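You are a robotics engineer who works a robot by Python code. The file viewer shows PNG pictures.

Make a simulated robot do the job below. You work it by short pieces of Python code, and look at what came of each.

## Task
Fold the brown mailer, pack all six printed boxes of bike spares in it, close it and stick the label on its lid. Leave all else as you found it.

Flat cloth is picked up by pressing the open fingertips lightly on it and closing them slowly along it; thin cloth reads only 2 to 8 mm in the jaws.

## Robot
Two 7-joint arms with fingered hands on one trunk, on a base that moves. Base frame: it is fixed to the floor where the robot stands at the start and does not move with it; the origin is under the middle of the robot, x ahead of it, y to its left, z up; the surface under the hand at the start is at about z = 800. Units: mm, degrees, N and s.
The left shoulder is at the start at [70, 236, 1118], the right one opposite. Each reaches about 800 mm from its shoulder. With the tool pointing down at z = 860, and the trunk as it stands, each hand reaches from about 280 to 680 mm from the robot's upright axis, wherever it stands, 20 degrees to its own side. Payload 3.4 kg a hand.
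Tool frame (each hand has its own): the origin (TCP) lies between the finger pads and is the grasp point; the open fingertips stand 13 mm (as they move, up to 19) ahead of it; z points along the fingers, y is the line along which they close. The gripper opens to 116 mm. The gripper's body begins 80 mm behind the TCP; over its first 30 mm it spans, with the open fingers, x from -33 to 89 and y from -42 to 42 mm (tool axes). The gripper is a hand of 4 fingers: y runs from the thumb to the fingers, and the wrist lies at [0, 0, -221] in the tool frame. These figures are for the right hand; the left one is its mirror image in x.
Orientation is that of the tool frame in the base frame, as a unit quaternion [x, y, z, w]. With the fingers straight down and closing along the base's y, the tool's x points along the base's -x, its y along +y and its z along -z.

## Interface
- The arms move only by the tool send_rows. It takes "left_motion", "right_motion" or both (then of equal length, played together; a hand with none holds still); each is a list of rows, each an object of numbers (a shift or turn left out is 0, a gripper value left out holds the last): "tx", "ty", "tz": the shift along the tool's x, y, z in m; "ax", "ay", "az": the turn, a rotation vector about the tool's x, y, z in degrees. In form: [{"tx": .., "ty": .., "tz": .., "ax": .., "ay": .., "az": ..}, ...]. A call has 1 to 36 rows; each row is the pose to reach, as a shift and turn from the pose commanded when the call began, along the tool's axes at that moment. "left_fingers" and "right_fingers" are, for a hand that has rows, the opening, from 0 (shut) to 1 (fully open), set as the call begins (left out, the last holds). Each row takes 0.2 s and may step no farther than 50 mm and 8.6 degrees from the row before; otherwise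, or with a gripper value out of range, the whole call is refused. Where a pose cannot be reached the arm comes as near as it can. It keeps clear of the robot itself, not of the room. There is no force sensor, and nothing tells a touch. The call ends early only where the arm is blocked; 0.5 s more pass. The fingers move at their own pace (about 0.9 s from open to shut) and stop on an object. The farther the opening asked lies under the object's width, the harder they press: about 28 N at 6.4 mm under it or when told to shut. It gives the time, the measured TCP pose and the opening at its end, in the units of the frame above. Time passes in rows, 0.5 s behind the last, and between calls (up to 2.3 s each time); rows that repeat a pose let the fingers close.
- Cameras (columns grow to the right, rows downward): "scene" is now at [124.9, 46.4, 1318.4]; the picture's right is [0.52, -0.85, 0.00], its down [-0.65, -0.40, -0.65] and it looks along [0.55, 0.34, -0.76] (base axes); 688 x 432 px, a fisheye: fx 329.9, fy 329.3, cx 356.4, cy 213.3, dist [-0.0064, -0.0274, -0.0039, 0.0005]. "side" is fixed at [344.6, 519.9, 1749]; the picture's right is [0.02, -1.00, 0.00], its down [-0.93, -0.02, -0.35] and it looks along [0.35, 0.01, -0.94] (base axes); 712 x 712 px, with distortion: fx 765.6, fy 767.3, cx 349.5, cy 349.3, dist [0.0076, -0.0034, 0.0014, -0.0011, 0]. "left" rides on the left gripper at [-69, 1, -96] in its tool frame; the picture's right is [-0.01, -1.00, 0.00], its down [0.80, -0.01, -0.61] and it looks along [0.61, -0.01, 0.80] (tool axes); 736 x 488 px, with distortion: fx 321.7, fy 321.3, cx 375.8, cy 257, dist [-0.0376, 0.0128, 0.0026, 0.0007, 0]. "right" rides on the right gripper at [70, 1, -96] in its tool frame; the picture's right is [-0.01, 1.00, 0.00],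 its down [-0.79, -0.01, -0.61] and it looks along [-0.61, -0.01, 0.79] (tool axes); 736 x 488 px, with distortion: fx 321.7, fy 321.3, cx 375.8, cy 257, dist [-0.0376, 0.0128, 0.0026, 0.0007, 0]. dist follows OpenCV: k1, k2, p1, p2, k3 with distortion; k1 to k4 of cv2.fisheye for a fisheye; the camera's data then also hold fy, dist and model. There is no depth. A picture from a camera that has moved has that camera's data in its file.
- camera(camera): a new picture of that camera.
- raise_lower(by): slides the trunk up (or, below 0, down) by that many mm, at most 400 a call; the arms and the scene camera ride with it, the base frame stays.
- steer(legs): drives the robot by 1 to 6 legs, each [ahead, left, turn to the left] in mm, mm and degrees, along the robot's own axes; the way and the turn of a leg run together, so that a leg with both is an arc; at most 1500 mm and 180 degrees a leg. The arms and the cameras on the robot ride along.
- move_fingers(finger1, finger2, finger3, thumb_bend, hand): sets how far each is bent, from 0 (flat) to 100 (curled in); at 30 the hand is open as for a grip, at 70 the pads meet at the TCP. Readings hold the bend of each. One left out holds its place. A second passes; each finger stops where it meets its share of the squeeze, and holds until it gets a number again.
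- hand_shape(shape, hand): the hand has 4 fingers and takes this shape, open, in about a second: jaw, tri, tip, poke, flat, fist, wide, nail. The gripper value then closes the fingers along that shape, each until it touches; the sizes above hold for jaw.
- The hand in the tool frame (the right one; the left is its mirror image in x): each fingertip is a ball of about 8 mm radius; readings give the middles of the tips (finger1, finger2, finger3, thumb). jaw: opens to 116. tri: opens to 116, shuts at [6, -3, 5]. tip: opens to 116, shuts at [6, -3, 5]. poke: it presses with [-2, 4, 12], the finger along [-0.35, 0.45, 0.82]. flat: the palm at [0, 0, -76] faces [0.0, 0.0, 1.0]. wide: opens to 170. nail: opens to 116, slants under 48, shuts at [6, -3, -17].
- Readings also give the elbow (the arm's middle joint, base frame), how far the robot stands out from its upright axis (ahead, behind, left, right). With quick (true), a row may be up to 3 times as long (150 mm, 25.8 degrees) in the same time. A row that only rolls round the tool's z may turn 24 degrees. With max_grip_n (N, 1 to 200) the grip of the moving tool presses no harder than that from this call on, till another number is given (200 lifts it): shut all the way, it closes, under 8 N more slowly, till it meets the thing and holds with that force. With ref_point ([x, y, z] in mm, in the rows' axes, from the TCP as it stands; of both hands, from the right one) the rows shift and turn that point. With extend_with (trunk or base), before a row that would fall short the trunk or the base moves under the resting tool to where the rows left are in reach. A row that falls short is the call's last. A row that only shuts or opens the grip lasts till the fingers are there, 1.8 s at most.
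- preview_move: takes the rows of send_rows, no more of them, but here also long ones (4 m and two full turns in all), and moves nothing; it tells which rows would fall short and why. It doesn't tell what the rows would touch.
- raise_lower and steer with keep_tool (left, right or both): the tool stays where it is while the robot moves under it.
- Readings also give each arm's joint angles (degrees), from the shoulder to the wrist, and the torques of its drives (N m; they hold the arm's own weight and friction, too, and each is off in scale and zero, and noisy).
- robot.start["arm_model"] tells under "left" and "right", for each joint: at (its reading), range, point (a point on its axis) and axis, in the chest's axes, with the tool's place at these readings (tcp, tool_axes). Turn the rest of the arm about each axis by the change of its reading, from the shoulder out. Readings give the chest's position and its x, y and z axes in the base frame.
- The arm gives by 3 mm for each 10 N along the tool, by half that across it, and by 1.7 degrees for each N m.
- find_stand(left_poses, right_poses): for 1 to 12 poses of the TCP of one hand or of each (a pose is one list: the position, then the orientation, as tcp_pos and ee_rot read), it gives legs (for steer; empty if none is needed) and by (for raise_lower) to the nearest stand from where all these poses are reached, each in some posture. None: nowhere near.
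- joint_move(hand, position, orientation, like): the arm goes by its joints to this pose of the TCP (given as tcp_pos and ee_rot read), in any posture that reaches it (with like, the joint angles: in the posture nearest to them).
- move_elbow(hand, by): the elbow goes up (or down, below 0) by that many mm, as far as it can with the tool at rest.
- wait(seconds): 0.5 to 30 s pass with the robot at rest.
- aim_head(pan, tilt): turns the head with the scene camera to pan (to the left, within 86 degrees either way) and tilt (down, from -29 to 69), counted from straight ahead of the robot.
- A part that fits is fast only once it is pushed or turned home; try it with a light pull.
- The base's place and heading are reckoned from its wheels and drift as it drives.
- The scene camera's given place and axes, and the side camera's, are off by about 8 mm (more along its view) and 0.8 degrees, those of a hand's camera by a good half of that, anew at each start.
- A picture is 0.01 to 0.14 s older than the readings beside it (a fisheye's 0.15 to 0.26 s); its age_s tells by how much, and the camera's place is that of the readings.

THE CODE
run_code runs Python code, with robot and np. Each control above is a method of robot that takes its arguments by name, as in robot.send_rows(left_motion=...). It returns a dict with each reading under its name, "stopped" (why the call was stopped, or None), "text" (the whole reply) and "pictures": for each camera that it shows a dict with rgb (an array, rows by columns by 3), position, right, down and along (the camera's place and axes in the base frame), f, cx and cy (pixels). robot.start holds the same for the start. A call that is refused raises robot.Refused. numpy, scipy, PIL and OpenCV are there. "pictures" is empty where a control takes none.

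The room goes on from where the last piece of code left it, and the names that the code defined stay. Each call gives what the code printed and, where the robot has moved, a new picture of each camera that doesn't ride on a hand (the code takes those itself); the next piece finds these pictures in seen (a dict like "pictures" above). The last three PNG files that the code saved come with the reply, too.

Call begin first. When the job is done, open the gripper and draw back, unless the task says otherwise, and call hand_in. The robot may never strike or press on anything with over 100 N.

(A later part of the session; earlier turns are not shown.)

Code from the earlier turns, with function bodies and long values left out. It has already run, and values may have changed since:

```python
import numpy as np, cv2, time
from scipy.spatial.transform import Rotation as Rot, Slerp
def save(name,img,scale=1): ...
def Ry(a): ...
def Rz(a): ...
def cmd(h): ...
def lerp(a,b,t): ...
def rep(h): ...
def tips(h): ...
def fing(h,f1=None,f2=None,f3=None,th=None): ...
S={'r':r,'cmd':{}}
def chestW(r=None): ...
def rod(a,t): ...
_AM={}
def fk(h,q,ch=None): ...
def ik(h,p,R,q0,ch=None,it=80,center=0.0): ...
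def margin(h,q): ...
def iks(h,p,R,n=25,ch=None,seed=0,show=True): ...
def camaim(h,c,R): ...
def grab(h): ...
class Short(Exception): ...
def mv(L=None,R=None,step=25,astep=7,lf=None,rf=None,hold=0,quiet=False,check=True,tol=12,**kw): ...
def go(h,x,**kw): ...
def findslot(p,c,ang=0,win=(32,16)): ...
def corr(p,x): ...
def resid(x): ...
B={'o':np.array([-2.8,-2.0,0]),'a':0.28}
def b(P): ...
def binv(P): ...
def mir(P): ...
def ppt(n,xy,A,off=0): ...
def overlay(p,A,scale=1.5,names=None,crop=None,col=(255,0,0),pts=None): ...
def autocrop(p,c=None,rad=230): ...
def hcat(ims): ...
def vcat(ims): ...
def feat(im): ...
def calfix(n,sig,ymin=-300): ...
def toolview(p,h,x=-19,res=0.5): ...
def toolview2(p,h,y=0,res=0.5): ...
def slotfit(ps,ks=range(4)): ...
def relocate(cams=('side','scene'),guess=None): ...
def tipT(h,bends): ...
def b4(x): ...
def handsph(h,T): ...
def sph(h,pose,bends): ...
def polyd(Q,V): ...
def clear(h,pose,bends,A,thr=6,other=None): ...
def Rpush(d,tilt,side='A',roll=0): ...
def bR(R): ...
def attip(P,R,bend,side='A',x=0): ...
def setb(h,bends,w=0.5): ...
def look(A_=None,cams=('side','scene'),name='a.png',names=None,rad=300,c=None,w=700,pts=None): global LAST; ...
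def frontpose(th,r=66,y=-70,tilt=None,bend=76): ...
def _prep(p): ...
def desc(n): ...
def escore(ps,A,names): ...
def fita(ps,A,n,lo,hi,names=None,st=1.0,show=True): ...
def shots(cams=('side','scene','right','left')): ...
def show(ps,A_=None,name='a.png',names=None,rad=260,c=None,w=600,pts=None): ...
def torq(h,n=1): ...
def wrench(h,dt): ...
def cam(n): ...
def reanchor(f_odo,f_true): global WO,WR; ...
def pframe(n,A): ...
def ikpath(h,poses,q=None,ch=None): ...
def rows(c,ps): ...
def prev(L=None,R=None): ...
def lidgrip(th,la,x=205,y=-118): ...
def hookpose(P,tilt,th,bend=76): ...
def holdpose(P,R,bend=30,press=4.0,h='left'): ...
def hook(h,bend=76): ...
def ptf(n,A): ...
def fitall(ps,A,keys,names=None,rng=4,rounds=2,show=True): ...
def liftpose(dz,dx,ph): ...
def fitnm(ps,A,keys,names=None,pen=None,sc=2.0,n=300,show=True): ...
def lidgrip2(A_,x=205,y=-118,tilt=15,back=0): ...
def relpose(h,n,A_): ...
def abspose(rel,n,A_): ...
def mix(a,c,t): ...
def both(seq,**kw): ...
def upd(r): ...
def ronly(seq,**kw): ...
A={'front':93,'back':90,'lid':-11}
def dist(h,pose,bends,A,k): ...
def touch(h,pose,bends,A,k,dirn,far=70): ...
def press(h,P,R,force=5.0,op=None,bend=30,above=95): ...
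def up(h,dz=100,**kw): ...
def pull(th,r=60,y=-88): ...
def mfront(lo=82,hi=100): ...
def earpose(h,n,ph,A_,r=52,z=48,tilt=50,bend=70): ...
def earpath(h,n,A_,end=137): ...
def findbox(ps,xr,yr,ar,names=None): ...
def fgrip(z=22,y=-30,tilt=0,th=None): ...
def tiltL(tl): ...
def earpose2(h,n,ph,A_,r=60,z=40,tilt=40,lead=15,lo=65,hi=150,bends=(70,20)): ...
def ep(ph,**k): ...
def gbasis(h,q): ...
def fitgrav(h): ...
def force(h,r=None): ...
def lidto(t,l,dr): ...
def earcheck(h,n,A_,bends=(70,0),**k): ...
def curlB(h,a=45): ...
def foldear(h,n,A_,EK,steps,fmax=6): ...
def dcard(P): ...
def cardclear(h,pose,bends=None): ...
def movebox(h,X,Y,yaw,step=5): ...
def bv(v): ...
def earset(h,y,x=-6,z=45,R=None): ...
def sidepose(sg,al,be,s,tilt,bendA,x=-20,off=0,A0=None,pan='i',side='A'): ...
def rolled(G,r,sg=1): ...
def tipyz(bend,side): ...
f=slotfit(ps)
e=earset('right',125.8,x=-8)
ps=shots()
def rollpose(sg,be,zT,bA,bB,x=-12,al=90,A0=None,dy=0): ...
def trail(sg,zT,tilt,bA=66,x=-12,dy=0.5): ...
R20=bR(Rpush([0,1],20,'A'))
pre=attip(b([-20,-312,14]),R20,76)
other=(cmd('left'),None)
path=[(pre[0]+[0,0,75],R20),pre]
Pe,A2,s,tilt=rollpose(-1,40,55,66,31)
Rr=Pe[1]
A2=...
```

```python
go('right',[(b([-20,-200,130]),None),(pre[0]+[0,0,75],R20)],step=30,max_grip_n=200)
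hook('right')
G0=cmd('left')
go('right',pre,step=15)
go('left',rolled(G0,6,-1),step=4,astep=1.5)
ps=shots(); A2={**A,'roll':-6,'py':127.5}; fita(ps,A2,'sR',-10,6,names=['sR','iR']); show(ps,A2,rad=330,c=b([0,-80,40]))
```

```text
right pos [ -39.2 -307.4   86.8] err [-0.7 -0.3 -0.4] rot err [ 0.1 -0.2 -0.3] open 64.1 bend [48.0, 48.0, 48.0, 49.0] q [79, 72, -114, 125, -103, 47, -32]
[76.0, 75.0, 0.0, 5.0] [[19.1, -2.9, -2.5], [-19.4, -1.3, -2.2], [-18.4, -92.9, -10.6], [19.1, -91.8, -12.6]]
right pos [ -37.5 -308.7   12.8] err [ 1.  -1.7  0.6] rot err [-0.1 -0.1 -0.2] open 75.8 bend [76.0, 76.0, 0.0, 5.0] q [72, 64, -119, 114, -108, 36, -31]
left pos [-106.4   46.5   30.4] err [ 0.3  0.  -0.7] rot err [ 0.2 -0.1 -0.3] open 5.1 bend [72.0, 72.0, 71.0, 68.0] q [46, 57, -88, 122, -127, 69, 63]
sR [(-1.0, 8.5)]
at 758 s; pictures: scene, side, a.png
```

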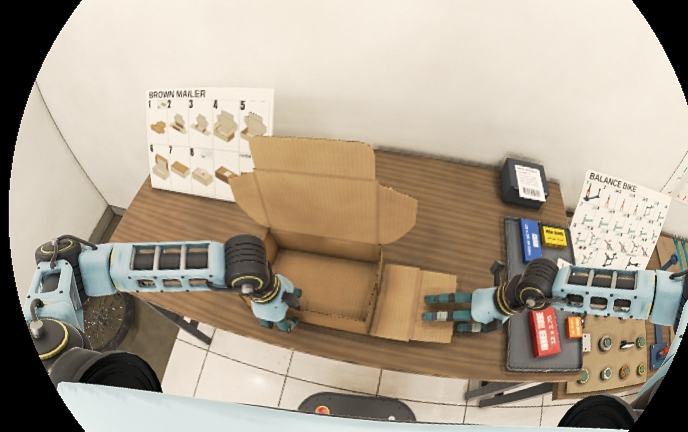

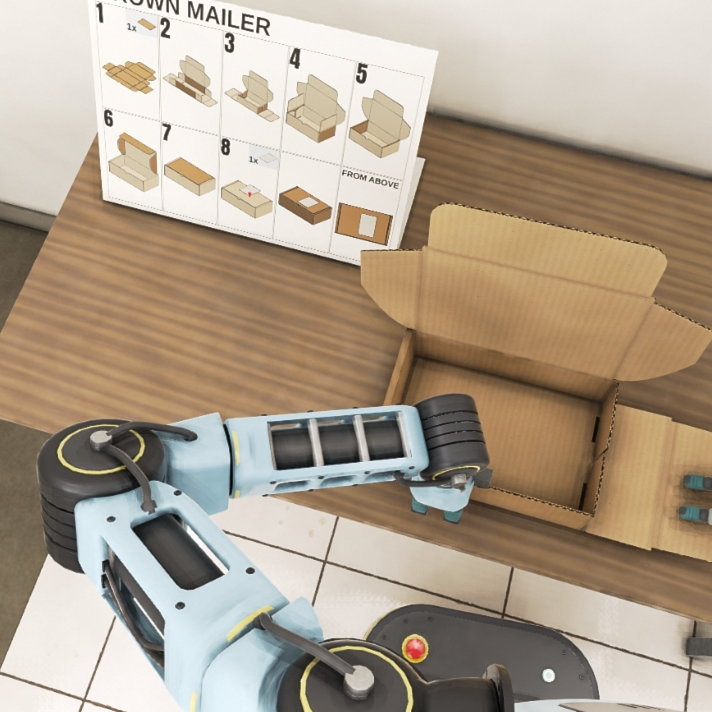

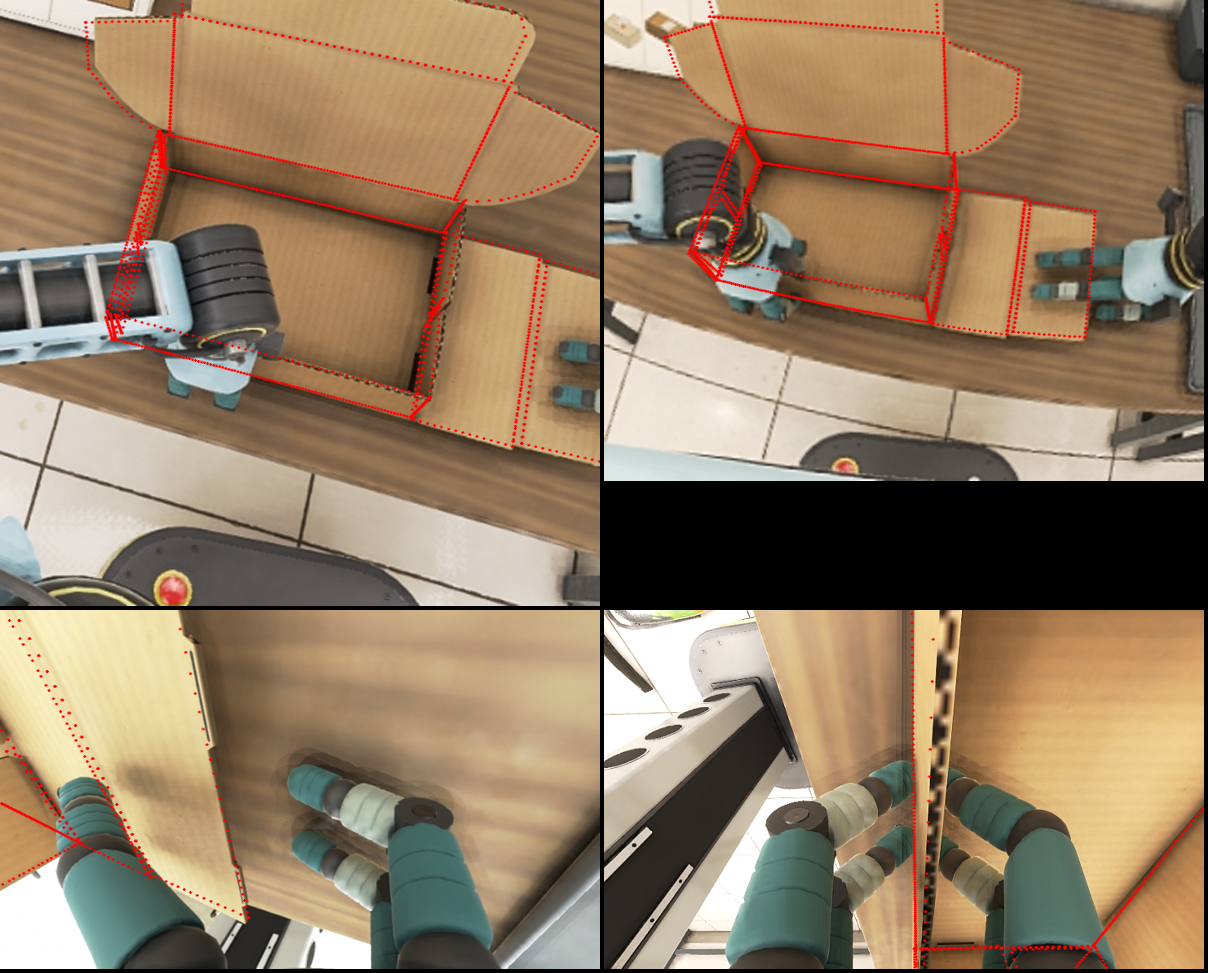

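```python
go('right',attip(b([-20,-274,13.5]),R20,76),step=10,quiet=True)
p1,_=sidepose(-1,11,5,61,20,76)
mv(R=p1,L=G0,step=5,astep=1.5,quiet=True)
path=[]
for al,be,s,tilt in [(20,10,60,20),(28,13,60,21),(35,16,60,22),(43,17,60,23),(50,18,60,25)]:
    ps_,A2=sidepose(-1,al,be,s,tilt,76); path.append(ps_)
go('right',path,step=10)
ps=shots(); fitnm(ps,A2,['X','Y','yaw','sR','pR','iR']); show(ps,A2,rad=300,c=b([0,-80,40])); print(force('left'),force('right'))
```

```text
right pos [ -38.8 -209.   116.3] err [ 1.5 -1.6 -0.4] rot err [-0.1  0.   0. ] open 77.6 bend [75.0, 75.0, 0.0, 5.0] q [81, 58, -110, 126, -105, 46, -16]
{'X': -23.3, 'Y': 6.6, 'yaw': 0.6, 'sR': 51.6, 'pR': 9.9, 'iR': 9.8} score 380.8
[ 0.8 -0.4  1.2] [-0.3  1.3  0. ]
at 764 s; pictures: scene, side, a.png
```

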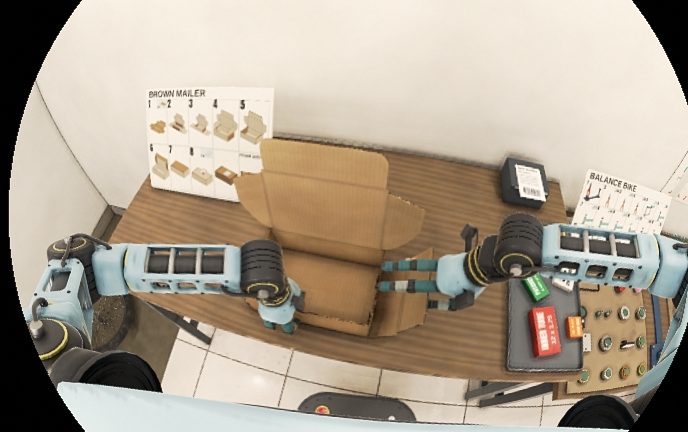

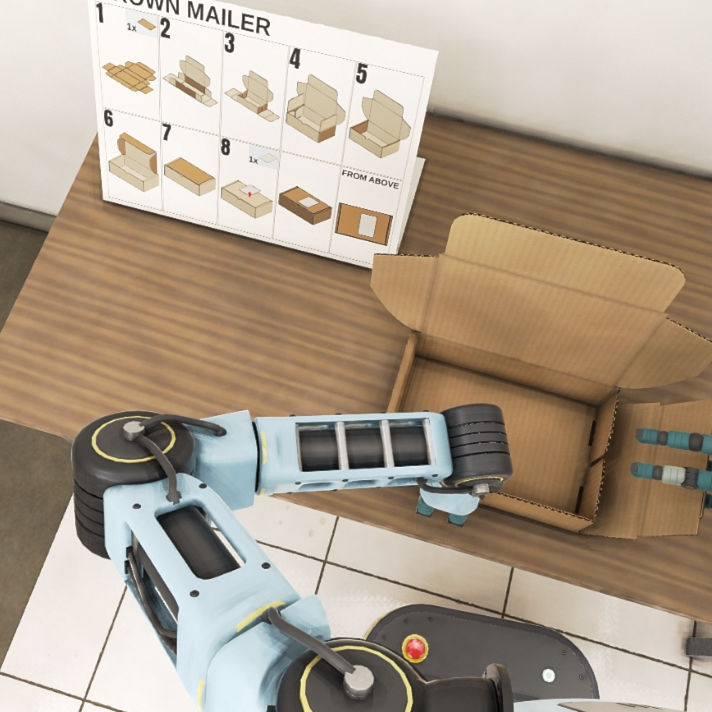

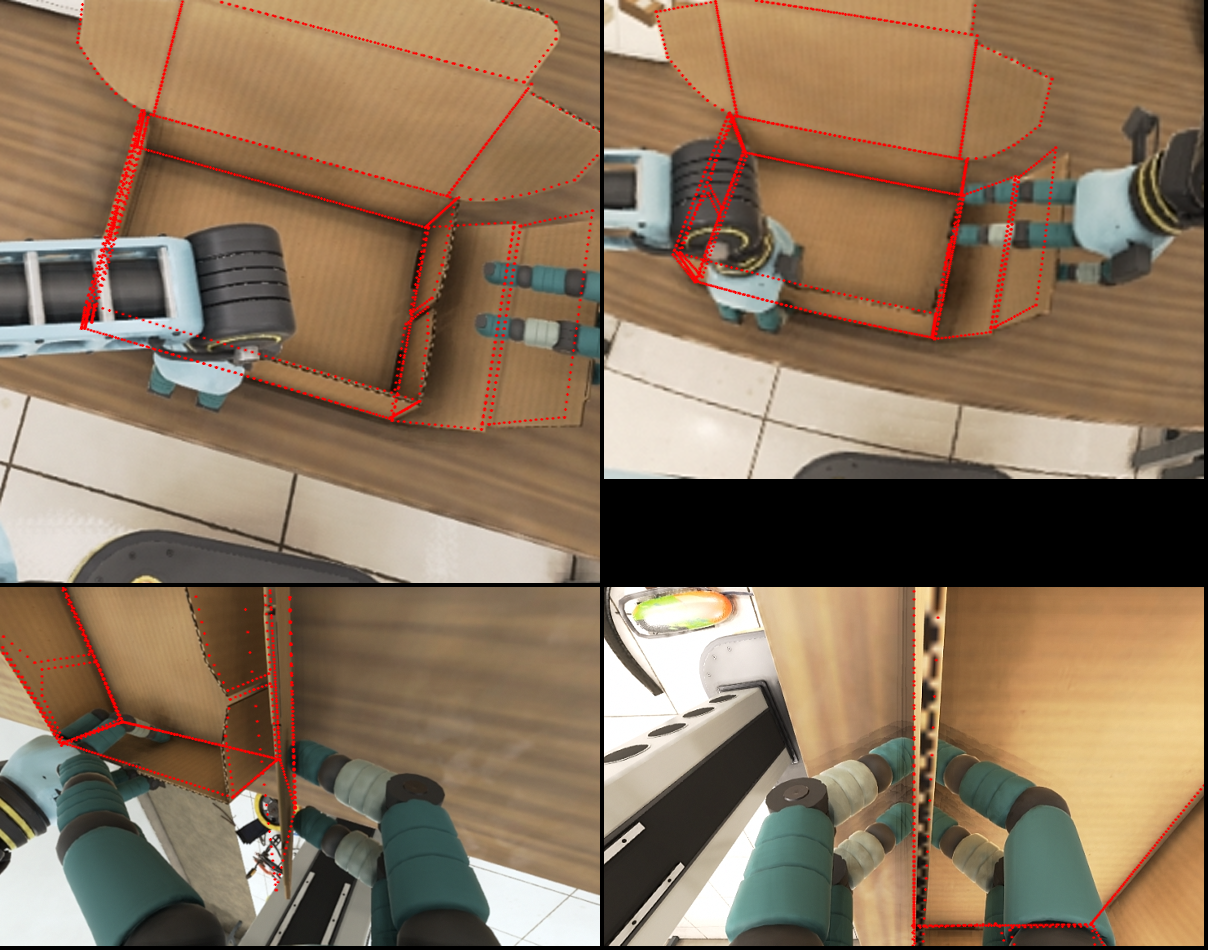

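```python
fing('right',None,None,25,25)
path=[]
for al,be,s,tilt in [(58,18,60,26),(65,19,60,28),(73,20,60,29),(80,22,60,30),(85,24,60,31),(89,26,60,32),(89,36,60,34)]:
    ps_,A2=sidepose(-1,al,be,s,tilt,76); path.append(ps_)
print(clear('right',ps_,None,A2,other=(cmd('left'),None)))
go('right',path,step=8)
ps=shots(); fitnm(ps,A2,['sR','pR','iR']); show(ps,A2,rad=300,c=b([0,-80,40]),name='b.png'); print(force('left'),force('right'))
path=[]
for al,be,s,tilt in [(85,22,60,32),(75,15,60,32),(65,10,60,32),(55,6,60,32),(48,4,60,32)]:
    ps_,A2=sidepose(-1,al,be,s,tilt,76); path.append(ps_)
p,R=path[-1]; path+=[(p+[0,-22,12],R),(p+[0,-115,18],R)]
go('right',path,step=10)
print(setb('right',(66,31),0.6),S['r']['right_fingertips'])
A.update(sR=56,pR=2,iR=2)
ps=shots(); fita(ps,A,'sR',35,70,names=['sR','iR']); fitnm(ps,A,['X','Y','yaw','sR','pR','iR']); show(ps,A,rad=300,c=b([0,-80,40]))
```

```text
['iR:t0 0']
right pos [-41.3 -94.7 139.5] err [ 0.9 -0.8  1.4] rot err [-0.1 -0.2 -0.1] open 54.4 bend [76.0, 76.0, 25.0, 22.0] q [77, 41, -105, 120, -110, 41, -2]
{'sR': 88.9, 'pR': 13.0, 'iR': 25.6} score 324.4
[ 0.8 -1.7  1.9] [ 0.   2.8 -1.7]
right pos [ -40.7 -337.8  121.7] err [ 0.1 -0.5 -0. ] rot err [ 0.2 -0.1  0. ] open 54.0 bend [76.0, 76.0, 25.0, 22.0] q [79, 86, -111, 125, -80, 43, -60]
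[66.0, 66.0, 31.0, 31.0] [[18.8, 13.5, 4.1], [-18.8, 13.8, 4.6], [-19.4, -64.6, 4.7], [19.1, -65.4, 5.9]]
sR [(58.0, 18.3), (35.0, 10.0), (70.0, 0.5)]
{'X': -23.8, 'Y': 4.8, 'yaw': 0.5, 'sR': 57.8, 'pR': 3.7, 'iR': 3.2} score 354.9
at 778 s; pictures: scene, side, b.png, a.png
```

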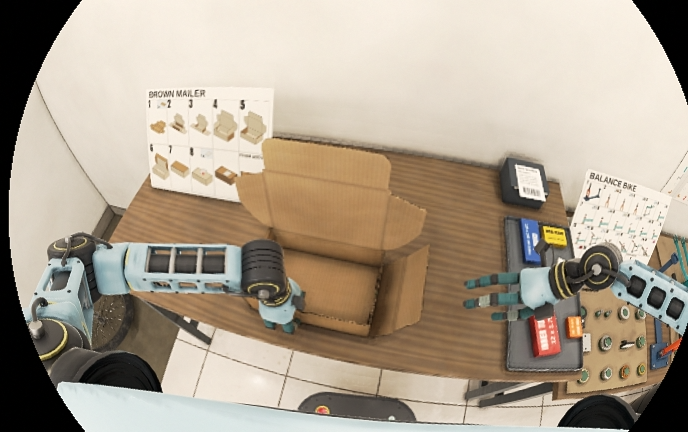

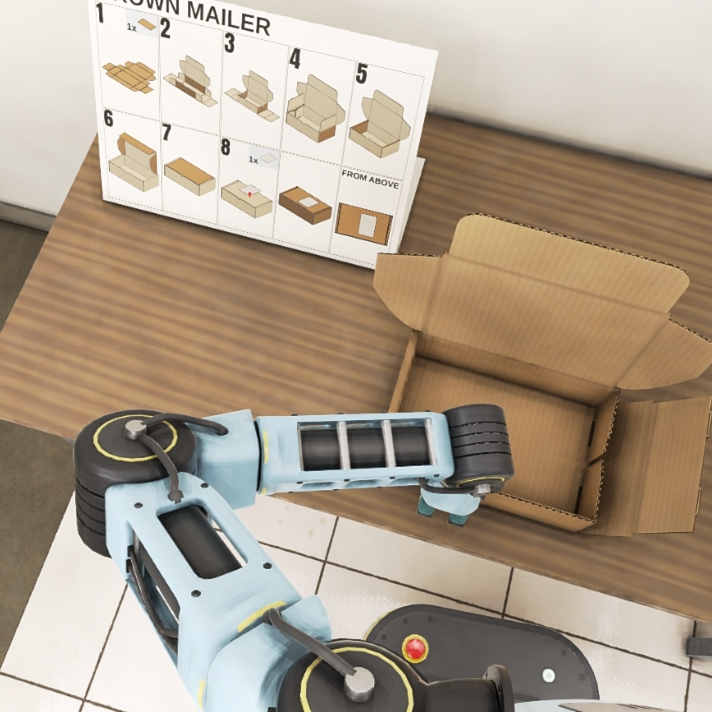

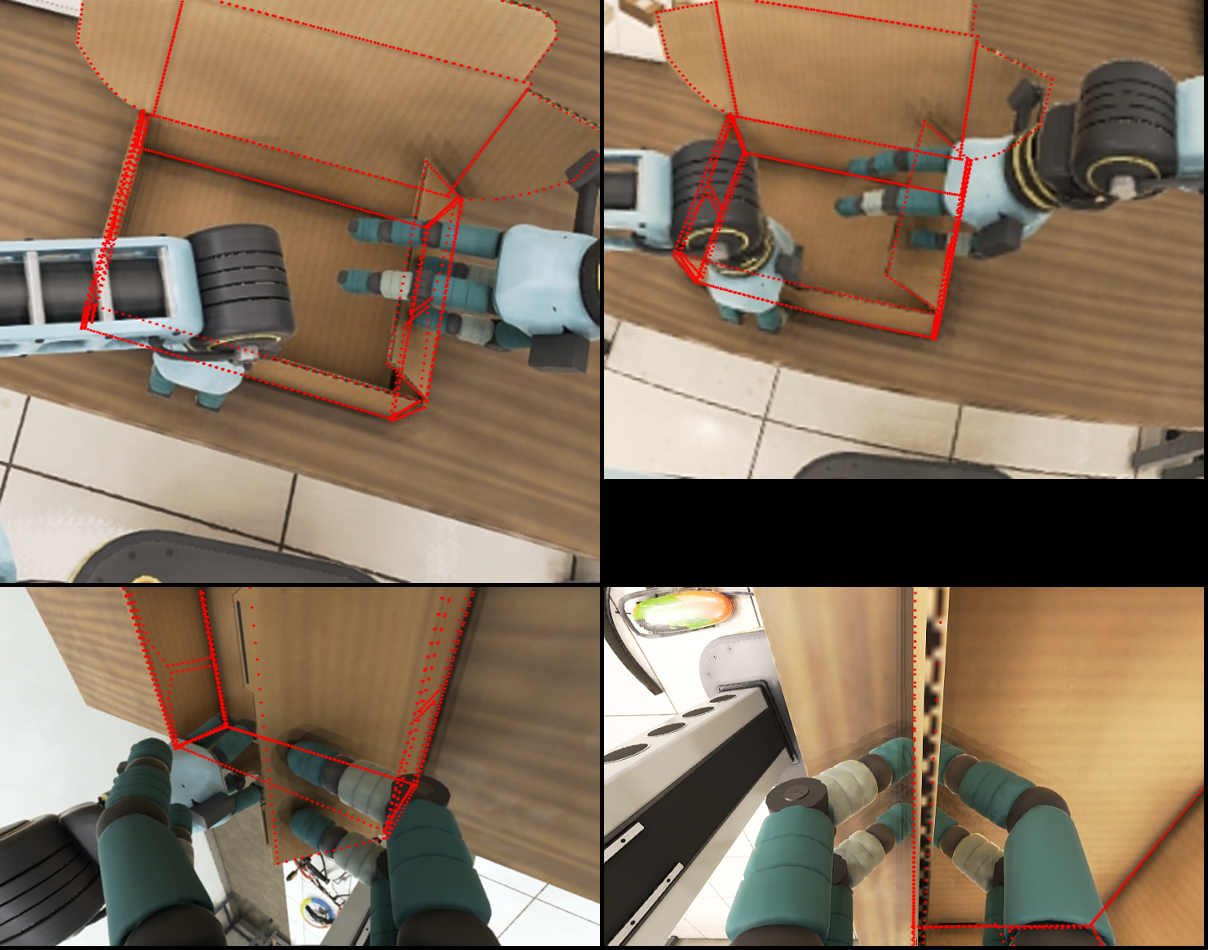

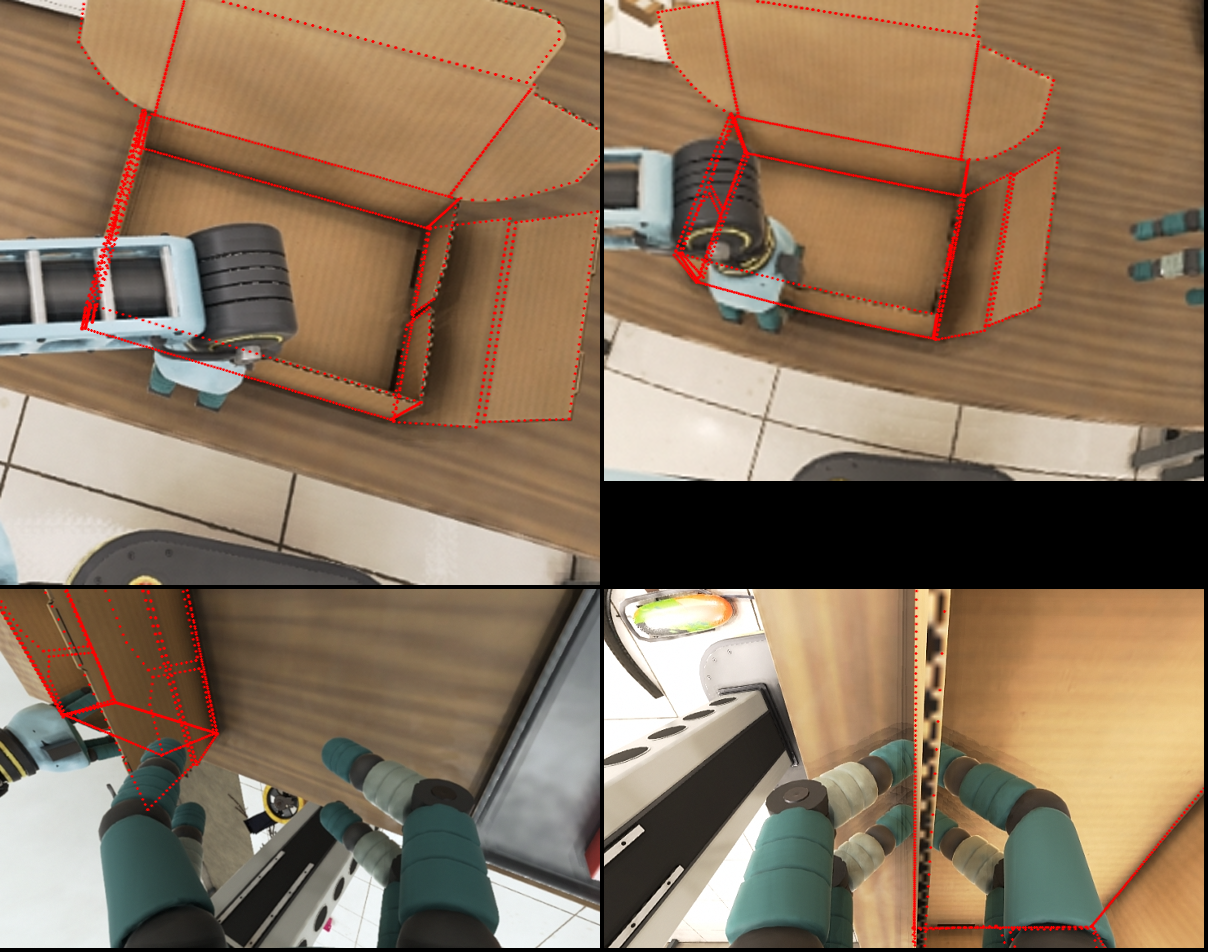

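```python
print(np.round(binv(tips('left')),1).tolist())
p,R=cmd('left'); tp=p+R@[0,0,5]; R2=bR(Ry(-3)@Rz(-B['a'])@R); go('left',(tp-R2@[0,0,5],R2),astep=1.5)
ps=shots(); fitnm(ps,A,['X','Y','yaw']); fita(ps,A,'front',84,96,st=0.5); save('b.png',ps[3]['rgb'])
Pe,A2,s,tilt=rollpose(-1,40,55,66,31); Rr=Pe[1]
path=[]
for al,be in [(50,3),(58,6),(66,14),(74,20),(82,24),(89,28)]:
    A3={**A,'sR':al,'pR':be/2,'iR':be/2}
    P=ppt('iR',[-12,-212.5-46],A3,off=-9.4)[0]; path.append(attip(P,Rr,31,'B'))
st=(path[0][0]+[0,-25,8],Rr)
print([clear('right',lerp(cmd('right'),st,t),(66,31),A) for t in np.linspace(0,1,5)])
go('right',st,step=20,quiet=True)
go('right',[(path[0][0]+[0,0,6],Rr)]+path[1:],step=8,quiet=True)
pp=[rollpose(-1,be,55,66,31,dy=1) for be in (40,50,60,70,80)]
go('right',[x[0] for x in pp],step=5,astep=3)
A2=pp[-1][1]; ps=shots(); fitnm(ps,A2,['sR','pR','iR']); show(ps,A2,rad=230,c=b([0,-60,60])); print(force('left'),force('right'))
```

```text
[[-86.8, 59.0, 19.8], [-86.1, 20.4, 18.2], [-74.3, 20.9, 20.7], [-74.8, 58.3, 19.4]]
left pos [-107.2   44.4   20.9] err [-0.3  0.7 -1.1] rot err [ 0.1 -0.1 -0. ] open 5.1 bend [72.0, 72.0, 71.0, 68.0] q [46, 53, -90, 122, -135, 75, 69]
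{'X': -23.6, 'Y': 4.6, 'yaw': 0.1} score 352.4
front [(90.0, 8.9), (87.5, 8.1)]
[[], [], [], [], []]
right pos [ -33.3 -126.1   67.3] err [ 2.1 -0.9  0.5] rot err [ 0.4 -0.1 -0.2] open 62.8 bend [66.0, 66.0, 31.0, 32.0] q [100, 24, -147, 112, -8, -4, -91]
{'sR': 89.5, 'pR': 38.3, 'iR': 41.1} score 272.6
[ 0.  -1.3  3. ] [ 0.2  0.6 -1.9]
at 789 s; pictures: scene, side, b.png, a.png
```

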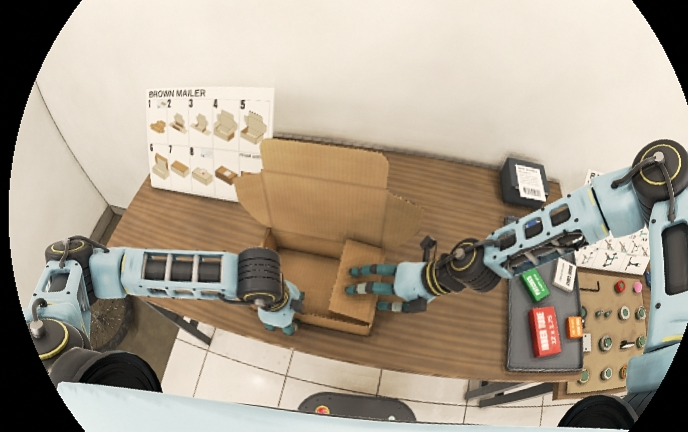

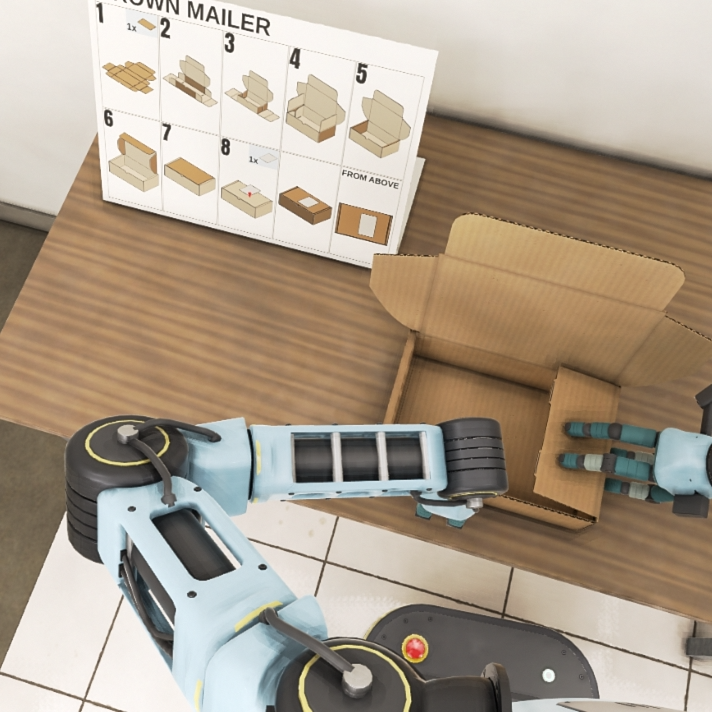

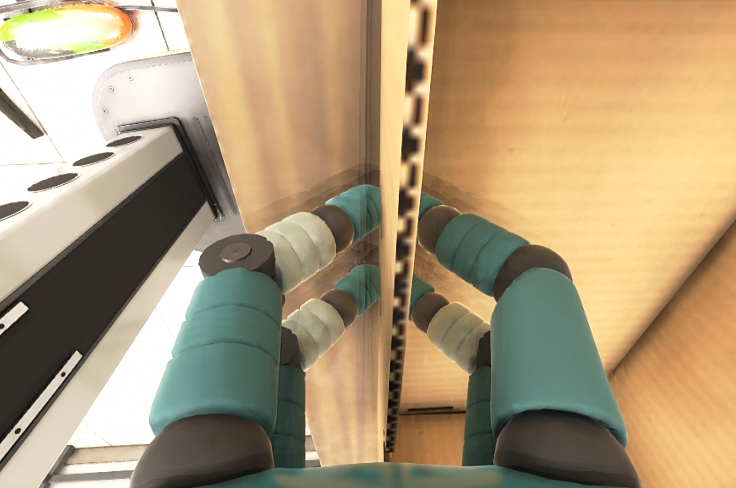

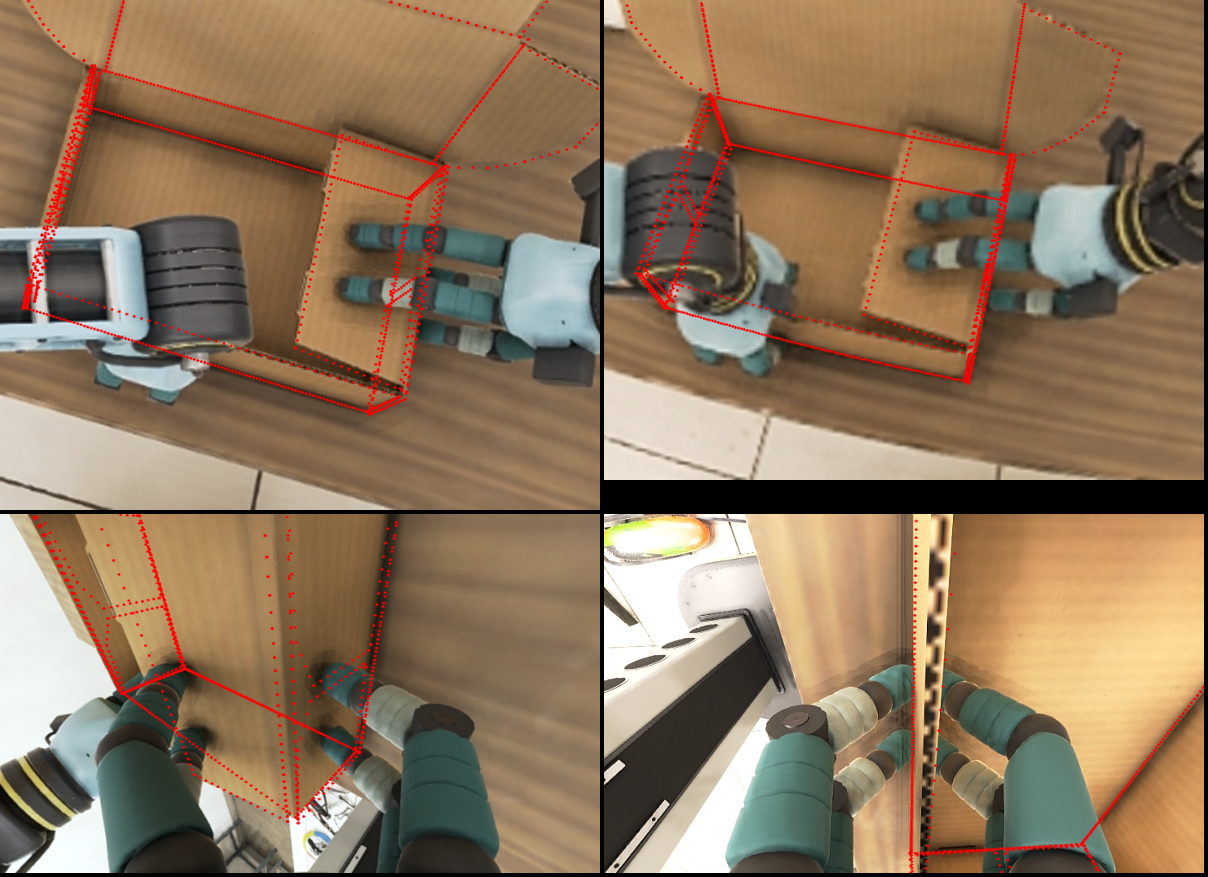

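```python
pp=[rollpose(-1,be,zT,66,31,dy=0.5)[0] for be,zT in ((90,55),(100,55),(110,52))]+[trail(-1,42,6),trail(-1,29,-5)]
ikpath('right',pp); prev(R=pp); print(_AM['right'][5].tolist())
```

```text
q [108, 11, -146, 112, 8, -5, -93] m 1 err 53.4 5.8 elbow [ -38. -385.  525.] wrist [ -39. -207.  278.]
   q [115, -3, -146, 112, 30, -2, -102] m 1 err 87.5 9.5 elbow [ -54. -320.  558.] wrist [ -55. -160.  299.]
   q [120, -15, -146, 110, 19, 3, -80] m 1 err 114.4 12.4 elbow [ -80. -267.  575.] wrist [ -75. -125.  305.]
   q [116, -18, -146, 103, -47, 13, -12] m 1 err 86.9 9.3 elbow [ -78. -255.  557.] wrist [ -66. -104.  292.]
   q [77, 10, -115, 92, -105, 69, 4] m 32 err 0.0 0.0 elbow [ -42. -370.  393.] wrist [-35. -99. 253.]
of 8: right hand would fall short: row 8 (row 8: joint 7 at its end (1 is at the shoulder); short by 5.0 mm and 3.0 degrees; another posture of the arm reaches the last pose; with extend_with the robot looks for a place from which the rows are in reach)
right 
[[-66.0, 170.0], [-23.0, 147.0], [-147.0, 147.0], [2.0, 144.0], [-164.0, 164.0], [-115.0, 115.0], [-172.0, 172.0]]
at 789 s; pictures: scene, side
```

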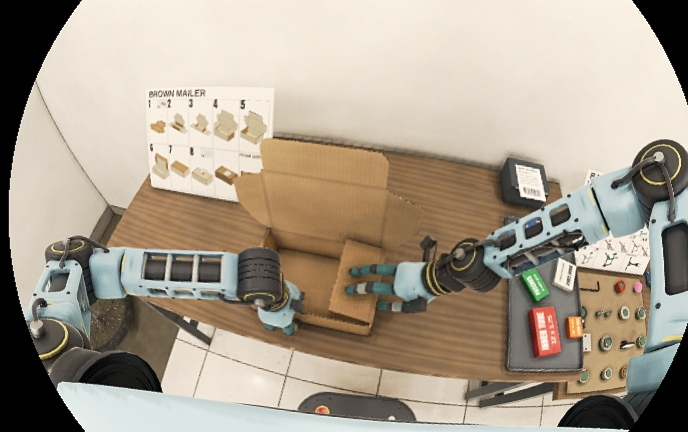

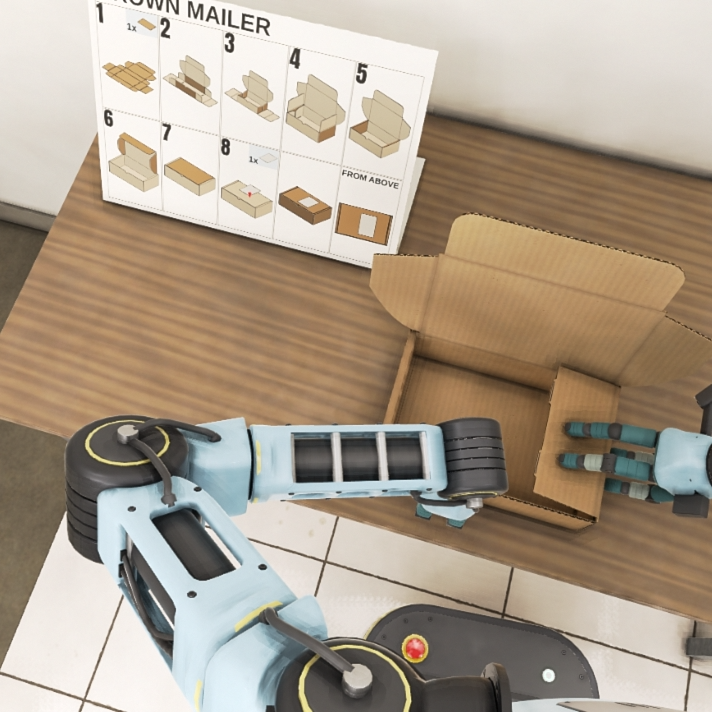

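```python
def selfmotion(h,q,pose,dz=-5,n=40,every=4):
    q=np.array(q,float); ch=chestW(); out=[]
    for k in range(n*10):
        pp,RR,pts,axs=fk(h,q,ch)
        e=np.r_[(pose[0]-pp)/200,Rot.from_matrix(pose[1]@RR.T).as_rotvec()]
        J=np.vstack([np.cross(axs,pp-pts).T/200,axs.T]); u,s,vt=np.linalg.svd(J); nv=vt[-1]
        dzq=sum(nv[i]*np.cross(axs[i],pts[3]-pts[i])[2] for i in range(3))
        nv=nv*np.sign(dzq*dz)
        q=q+np.degrees(J.T@np.linalg.solve(J@J.T+1e-5*np.eye(6),e))+nv*1.0
        if k%(every*5)==0: print(np.round(q).astype(int).tolist(),np.round(pts[3]))
q0=S['r']['right_joint angles']; pz=fk('right',q0)[:2]
selfmotion('right',q0,pz,n=30)
```

```text
[100, 24, -147, 112, -8, -4, -92] [ -41. -447.  486.]
[99, 25, -146, 112, 6, -4, -106] [ -42. -451.  482.]
[98, 26, -145, 112, 20, -5, -121] [ -43. -455.  479.]
[97, 27, -143, 112, 33, -5, -135] [ -44. -461.  474.]
[96, 29, -141, 112, 46, -6, -150] [ -46. -467.  468.]
[93, 32, -138, 112, 58, -9, -165] [ -50. -478.  458.]
[87, 36, -131, 112, 67, -14, -178] [ -60. -496.  437.]
[78, 42, -120, 112, 70, -22, -188] [ -76. -516.  407.]
[67, 45, -107, 112, 69, -30, -194] [ -96. -530.  376.]
[55, 47, -94, 112, 68, -37, -200] [-117. -538.  346.]
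[43, 46, -80, 112, 65, -44, -204] [-140. -539.  317.]
[31, 44, -67, 112, 62, -51, -209] [-166. -535.  289.]
[20, 39, -54, 112, 59, -58, -214] [-194. -523.  260.]
[11, 32, -43, 112, 54, -66, -220] [-226. -501.  234.]
[3, 23, -32, 112, 48, -74, -227] [-258. -469.  211.]
at 789 s; pictures: none, as the robot has not moved
```

```python
pp=[rollpose(-1,be,55,66,31,dy=1)[0] for be in (70,60,50)]
go('right',pp,step=5,astep=3)
q0=S['r']['right_joint angles']; pz=fk('right',q0)[:2]
selfmotion('right',q0,pz,n=24)
```

```text
right pos [ -32.5 -131.2   68.8] err [ 2.9 -1.  -0.1] rot err [-0.2 -0.   0. ] open 64.7 bend [66.0, 66.0, 27.0, 31.0] q [67, 49, -117, 106, -17, 11, -112]
[67, 49, -117, 106, -17, 11, -112] [-108. -547.  375.]
[63, 50, -112, 106, -32, 12, -100] [-116. -552.  366.]
[58, 51, -105, 106, -46, 14, -88] [-126. -556.  355.]
[50, 52, -96, 106, -58, 17, -79] [-140. -560.  341.]
[41, 52, -85, 106, -69, 22, -72] [-158. -562.  323.]
[31, 51, -73, 106, -78, 28, -68] [-179. -561.  303.]
[20, 48, -60, 106, -86, 34, -66] [-203. -555.  281.]
[10, 43, -47, 106, -93, 42, -66] [-230. -542.  257.]
[2, 35, -35, 106, -99, 51, -67] [-259. -520.  233.]
[-5, 25, -24, 106, -107, 61, -70] [-288. -486.  212.]
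[-9, 14, -15, 106, -114, 71, -74] [-312. -443.  197.]
[-11, 3, -7, 106, -122, 81, -79] [-330. -393.  191.]
at 791 s; pictures: scene, side
```

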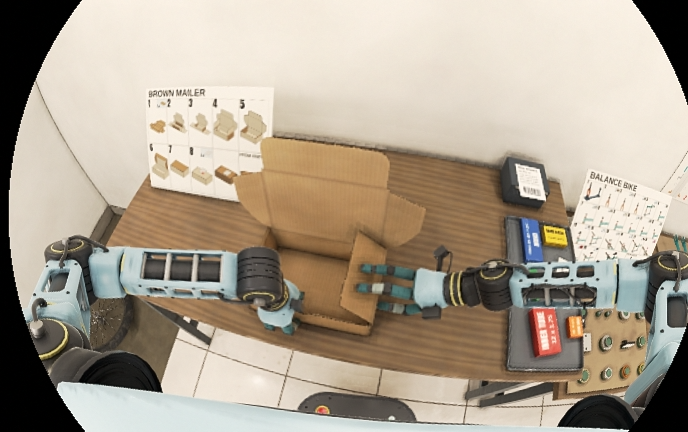

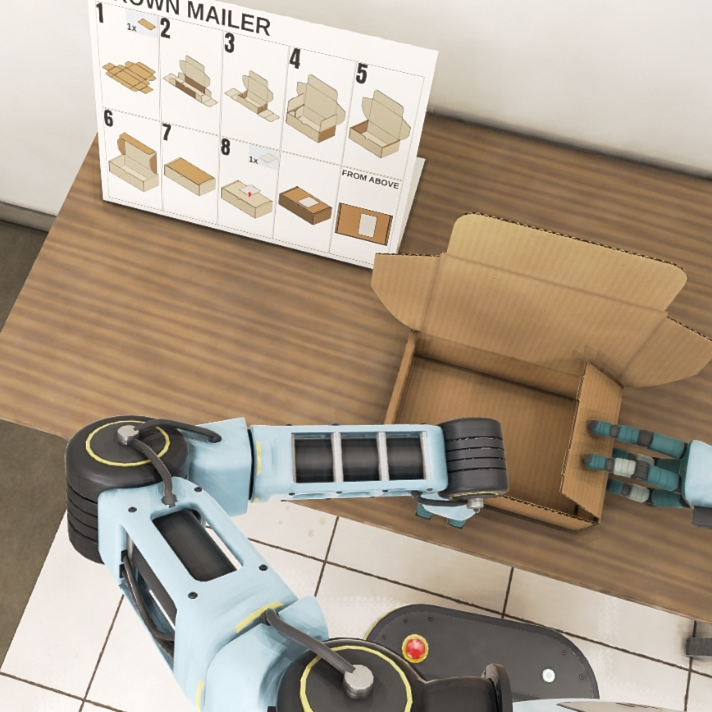

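```python
r=upd(robot.move_elbow(hand='right',by=-90)); rep('right'); print(r['right_fingertips'])
pp=[rollpose(-1,be,zT,66,31,dy=0.5)[0] for be,zT in ((60,55),(70,55),(80,55),(90,55),(100,55),(110,52))]
prev(R=pp+[trail(-1,42,6),trail(-1,29,-5)])
go('right',pp[:3],step=5,astep=3)
```

```text
right pos [ -34.1 -130.8   68.4] err [ 1.3 -0.6 -0.5] rot err [-0.2 -0.   0. ] open 64.6 bend [66.0, 66.0, 26.0, 31.0] q [25, 49, -66, 106, -82, 31, -67]
[[18.8, 13.5, 4.1], [-18.5, 14.4, 5.4], [-18.6, -69.3, 4.6], [22.4, -65.7, 3.9]]
ok
right pos [ -33.8 -125.4   67. ] err [ 1.6 -0.7  0.1] rot err [ 0.2 -0.2  0. ] open 64.7 bend [66.0, 66.0, 30.0, 31.0] q [36, 45, -73, 112, -116, 48, -27]
at 795 s; pictures: scene, side
```

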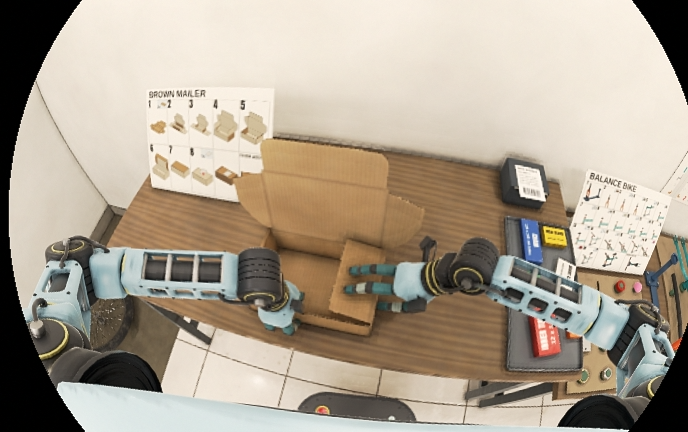

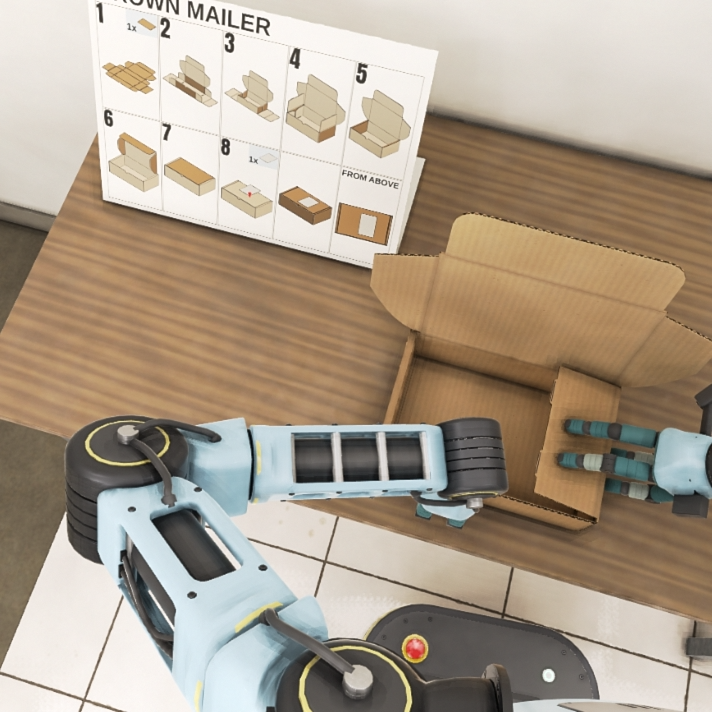

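```python
go('right',pp[3:],step=5,astep=3)
A2={**A,'sR':90,'pR':55,'iR':55}; ps=shots(); fitnm(ps,A2,['sR','pR','iR']); show(ps,A2,rad=230,c=b([0,-60,60])); print(force('left'),force('right'),np.round(binv(tips('right'))[:,1:],1).tolist())
save('b.png',hcat([ps[3]['rgb'],ps[2]['rgb']]))
```

```text
right pos [ -33.7 -121.5   60.8] err [ 1.7 -1.1  1.2] rot err [ 0.1  0.1 -0. ] open 64.7 bend [66.0, 66.0, 30.0, 31.0] q [46, 30, -79, 107, -127, 75, -11]
{'sR': 91.8, 'pR': 47.8, 'iR': 58.0} score 330.0
[ 0.  -0.1  2. ] [-0.1 -0.8 -0.8] [[-138.2, 53.4], [-138.7, 52.0], [-60.5, 74.1], [-61.5, 73.3]]
at 798 s; pictures: scene, side, a.png, b.png
```

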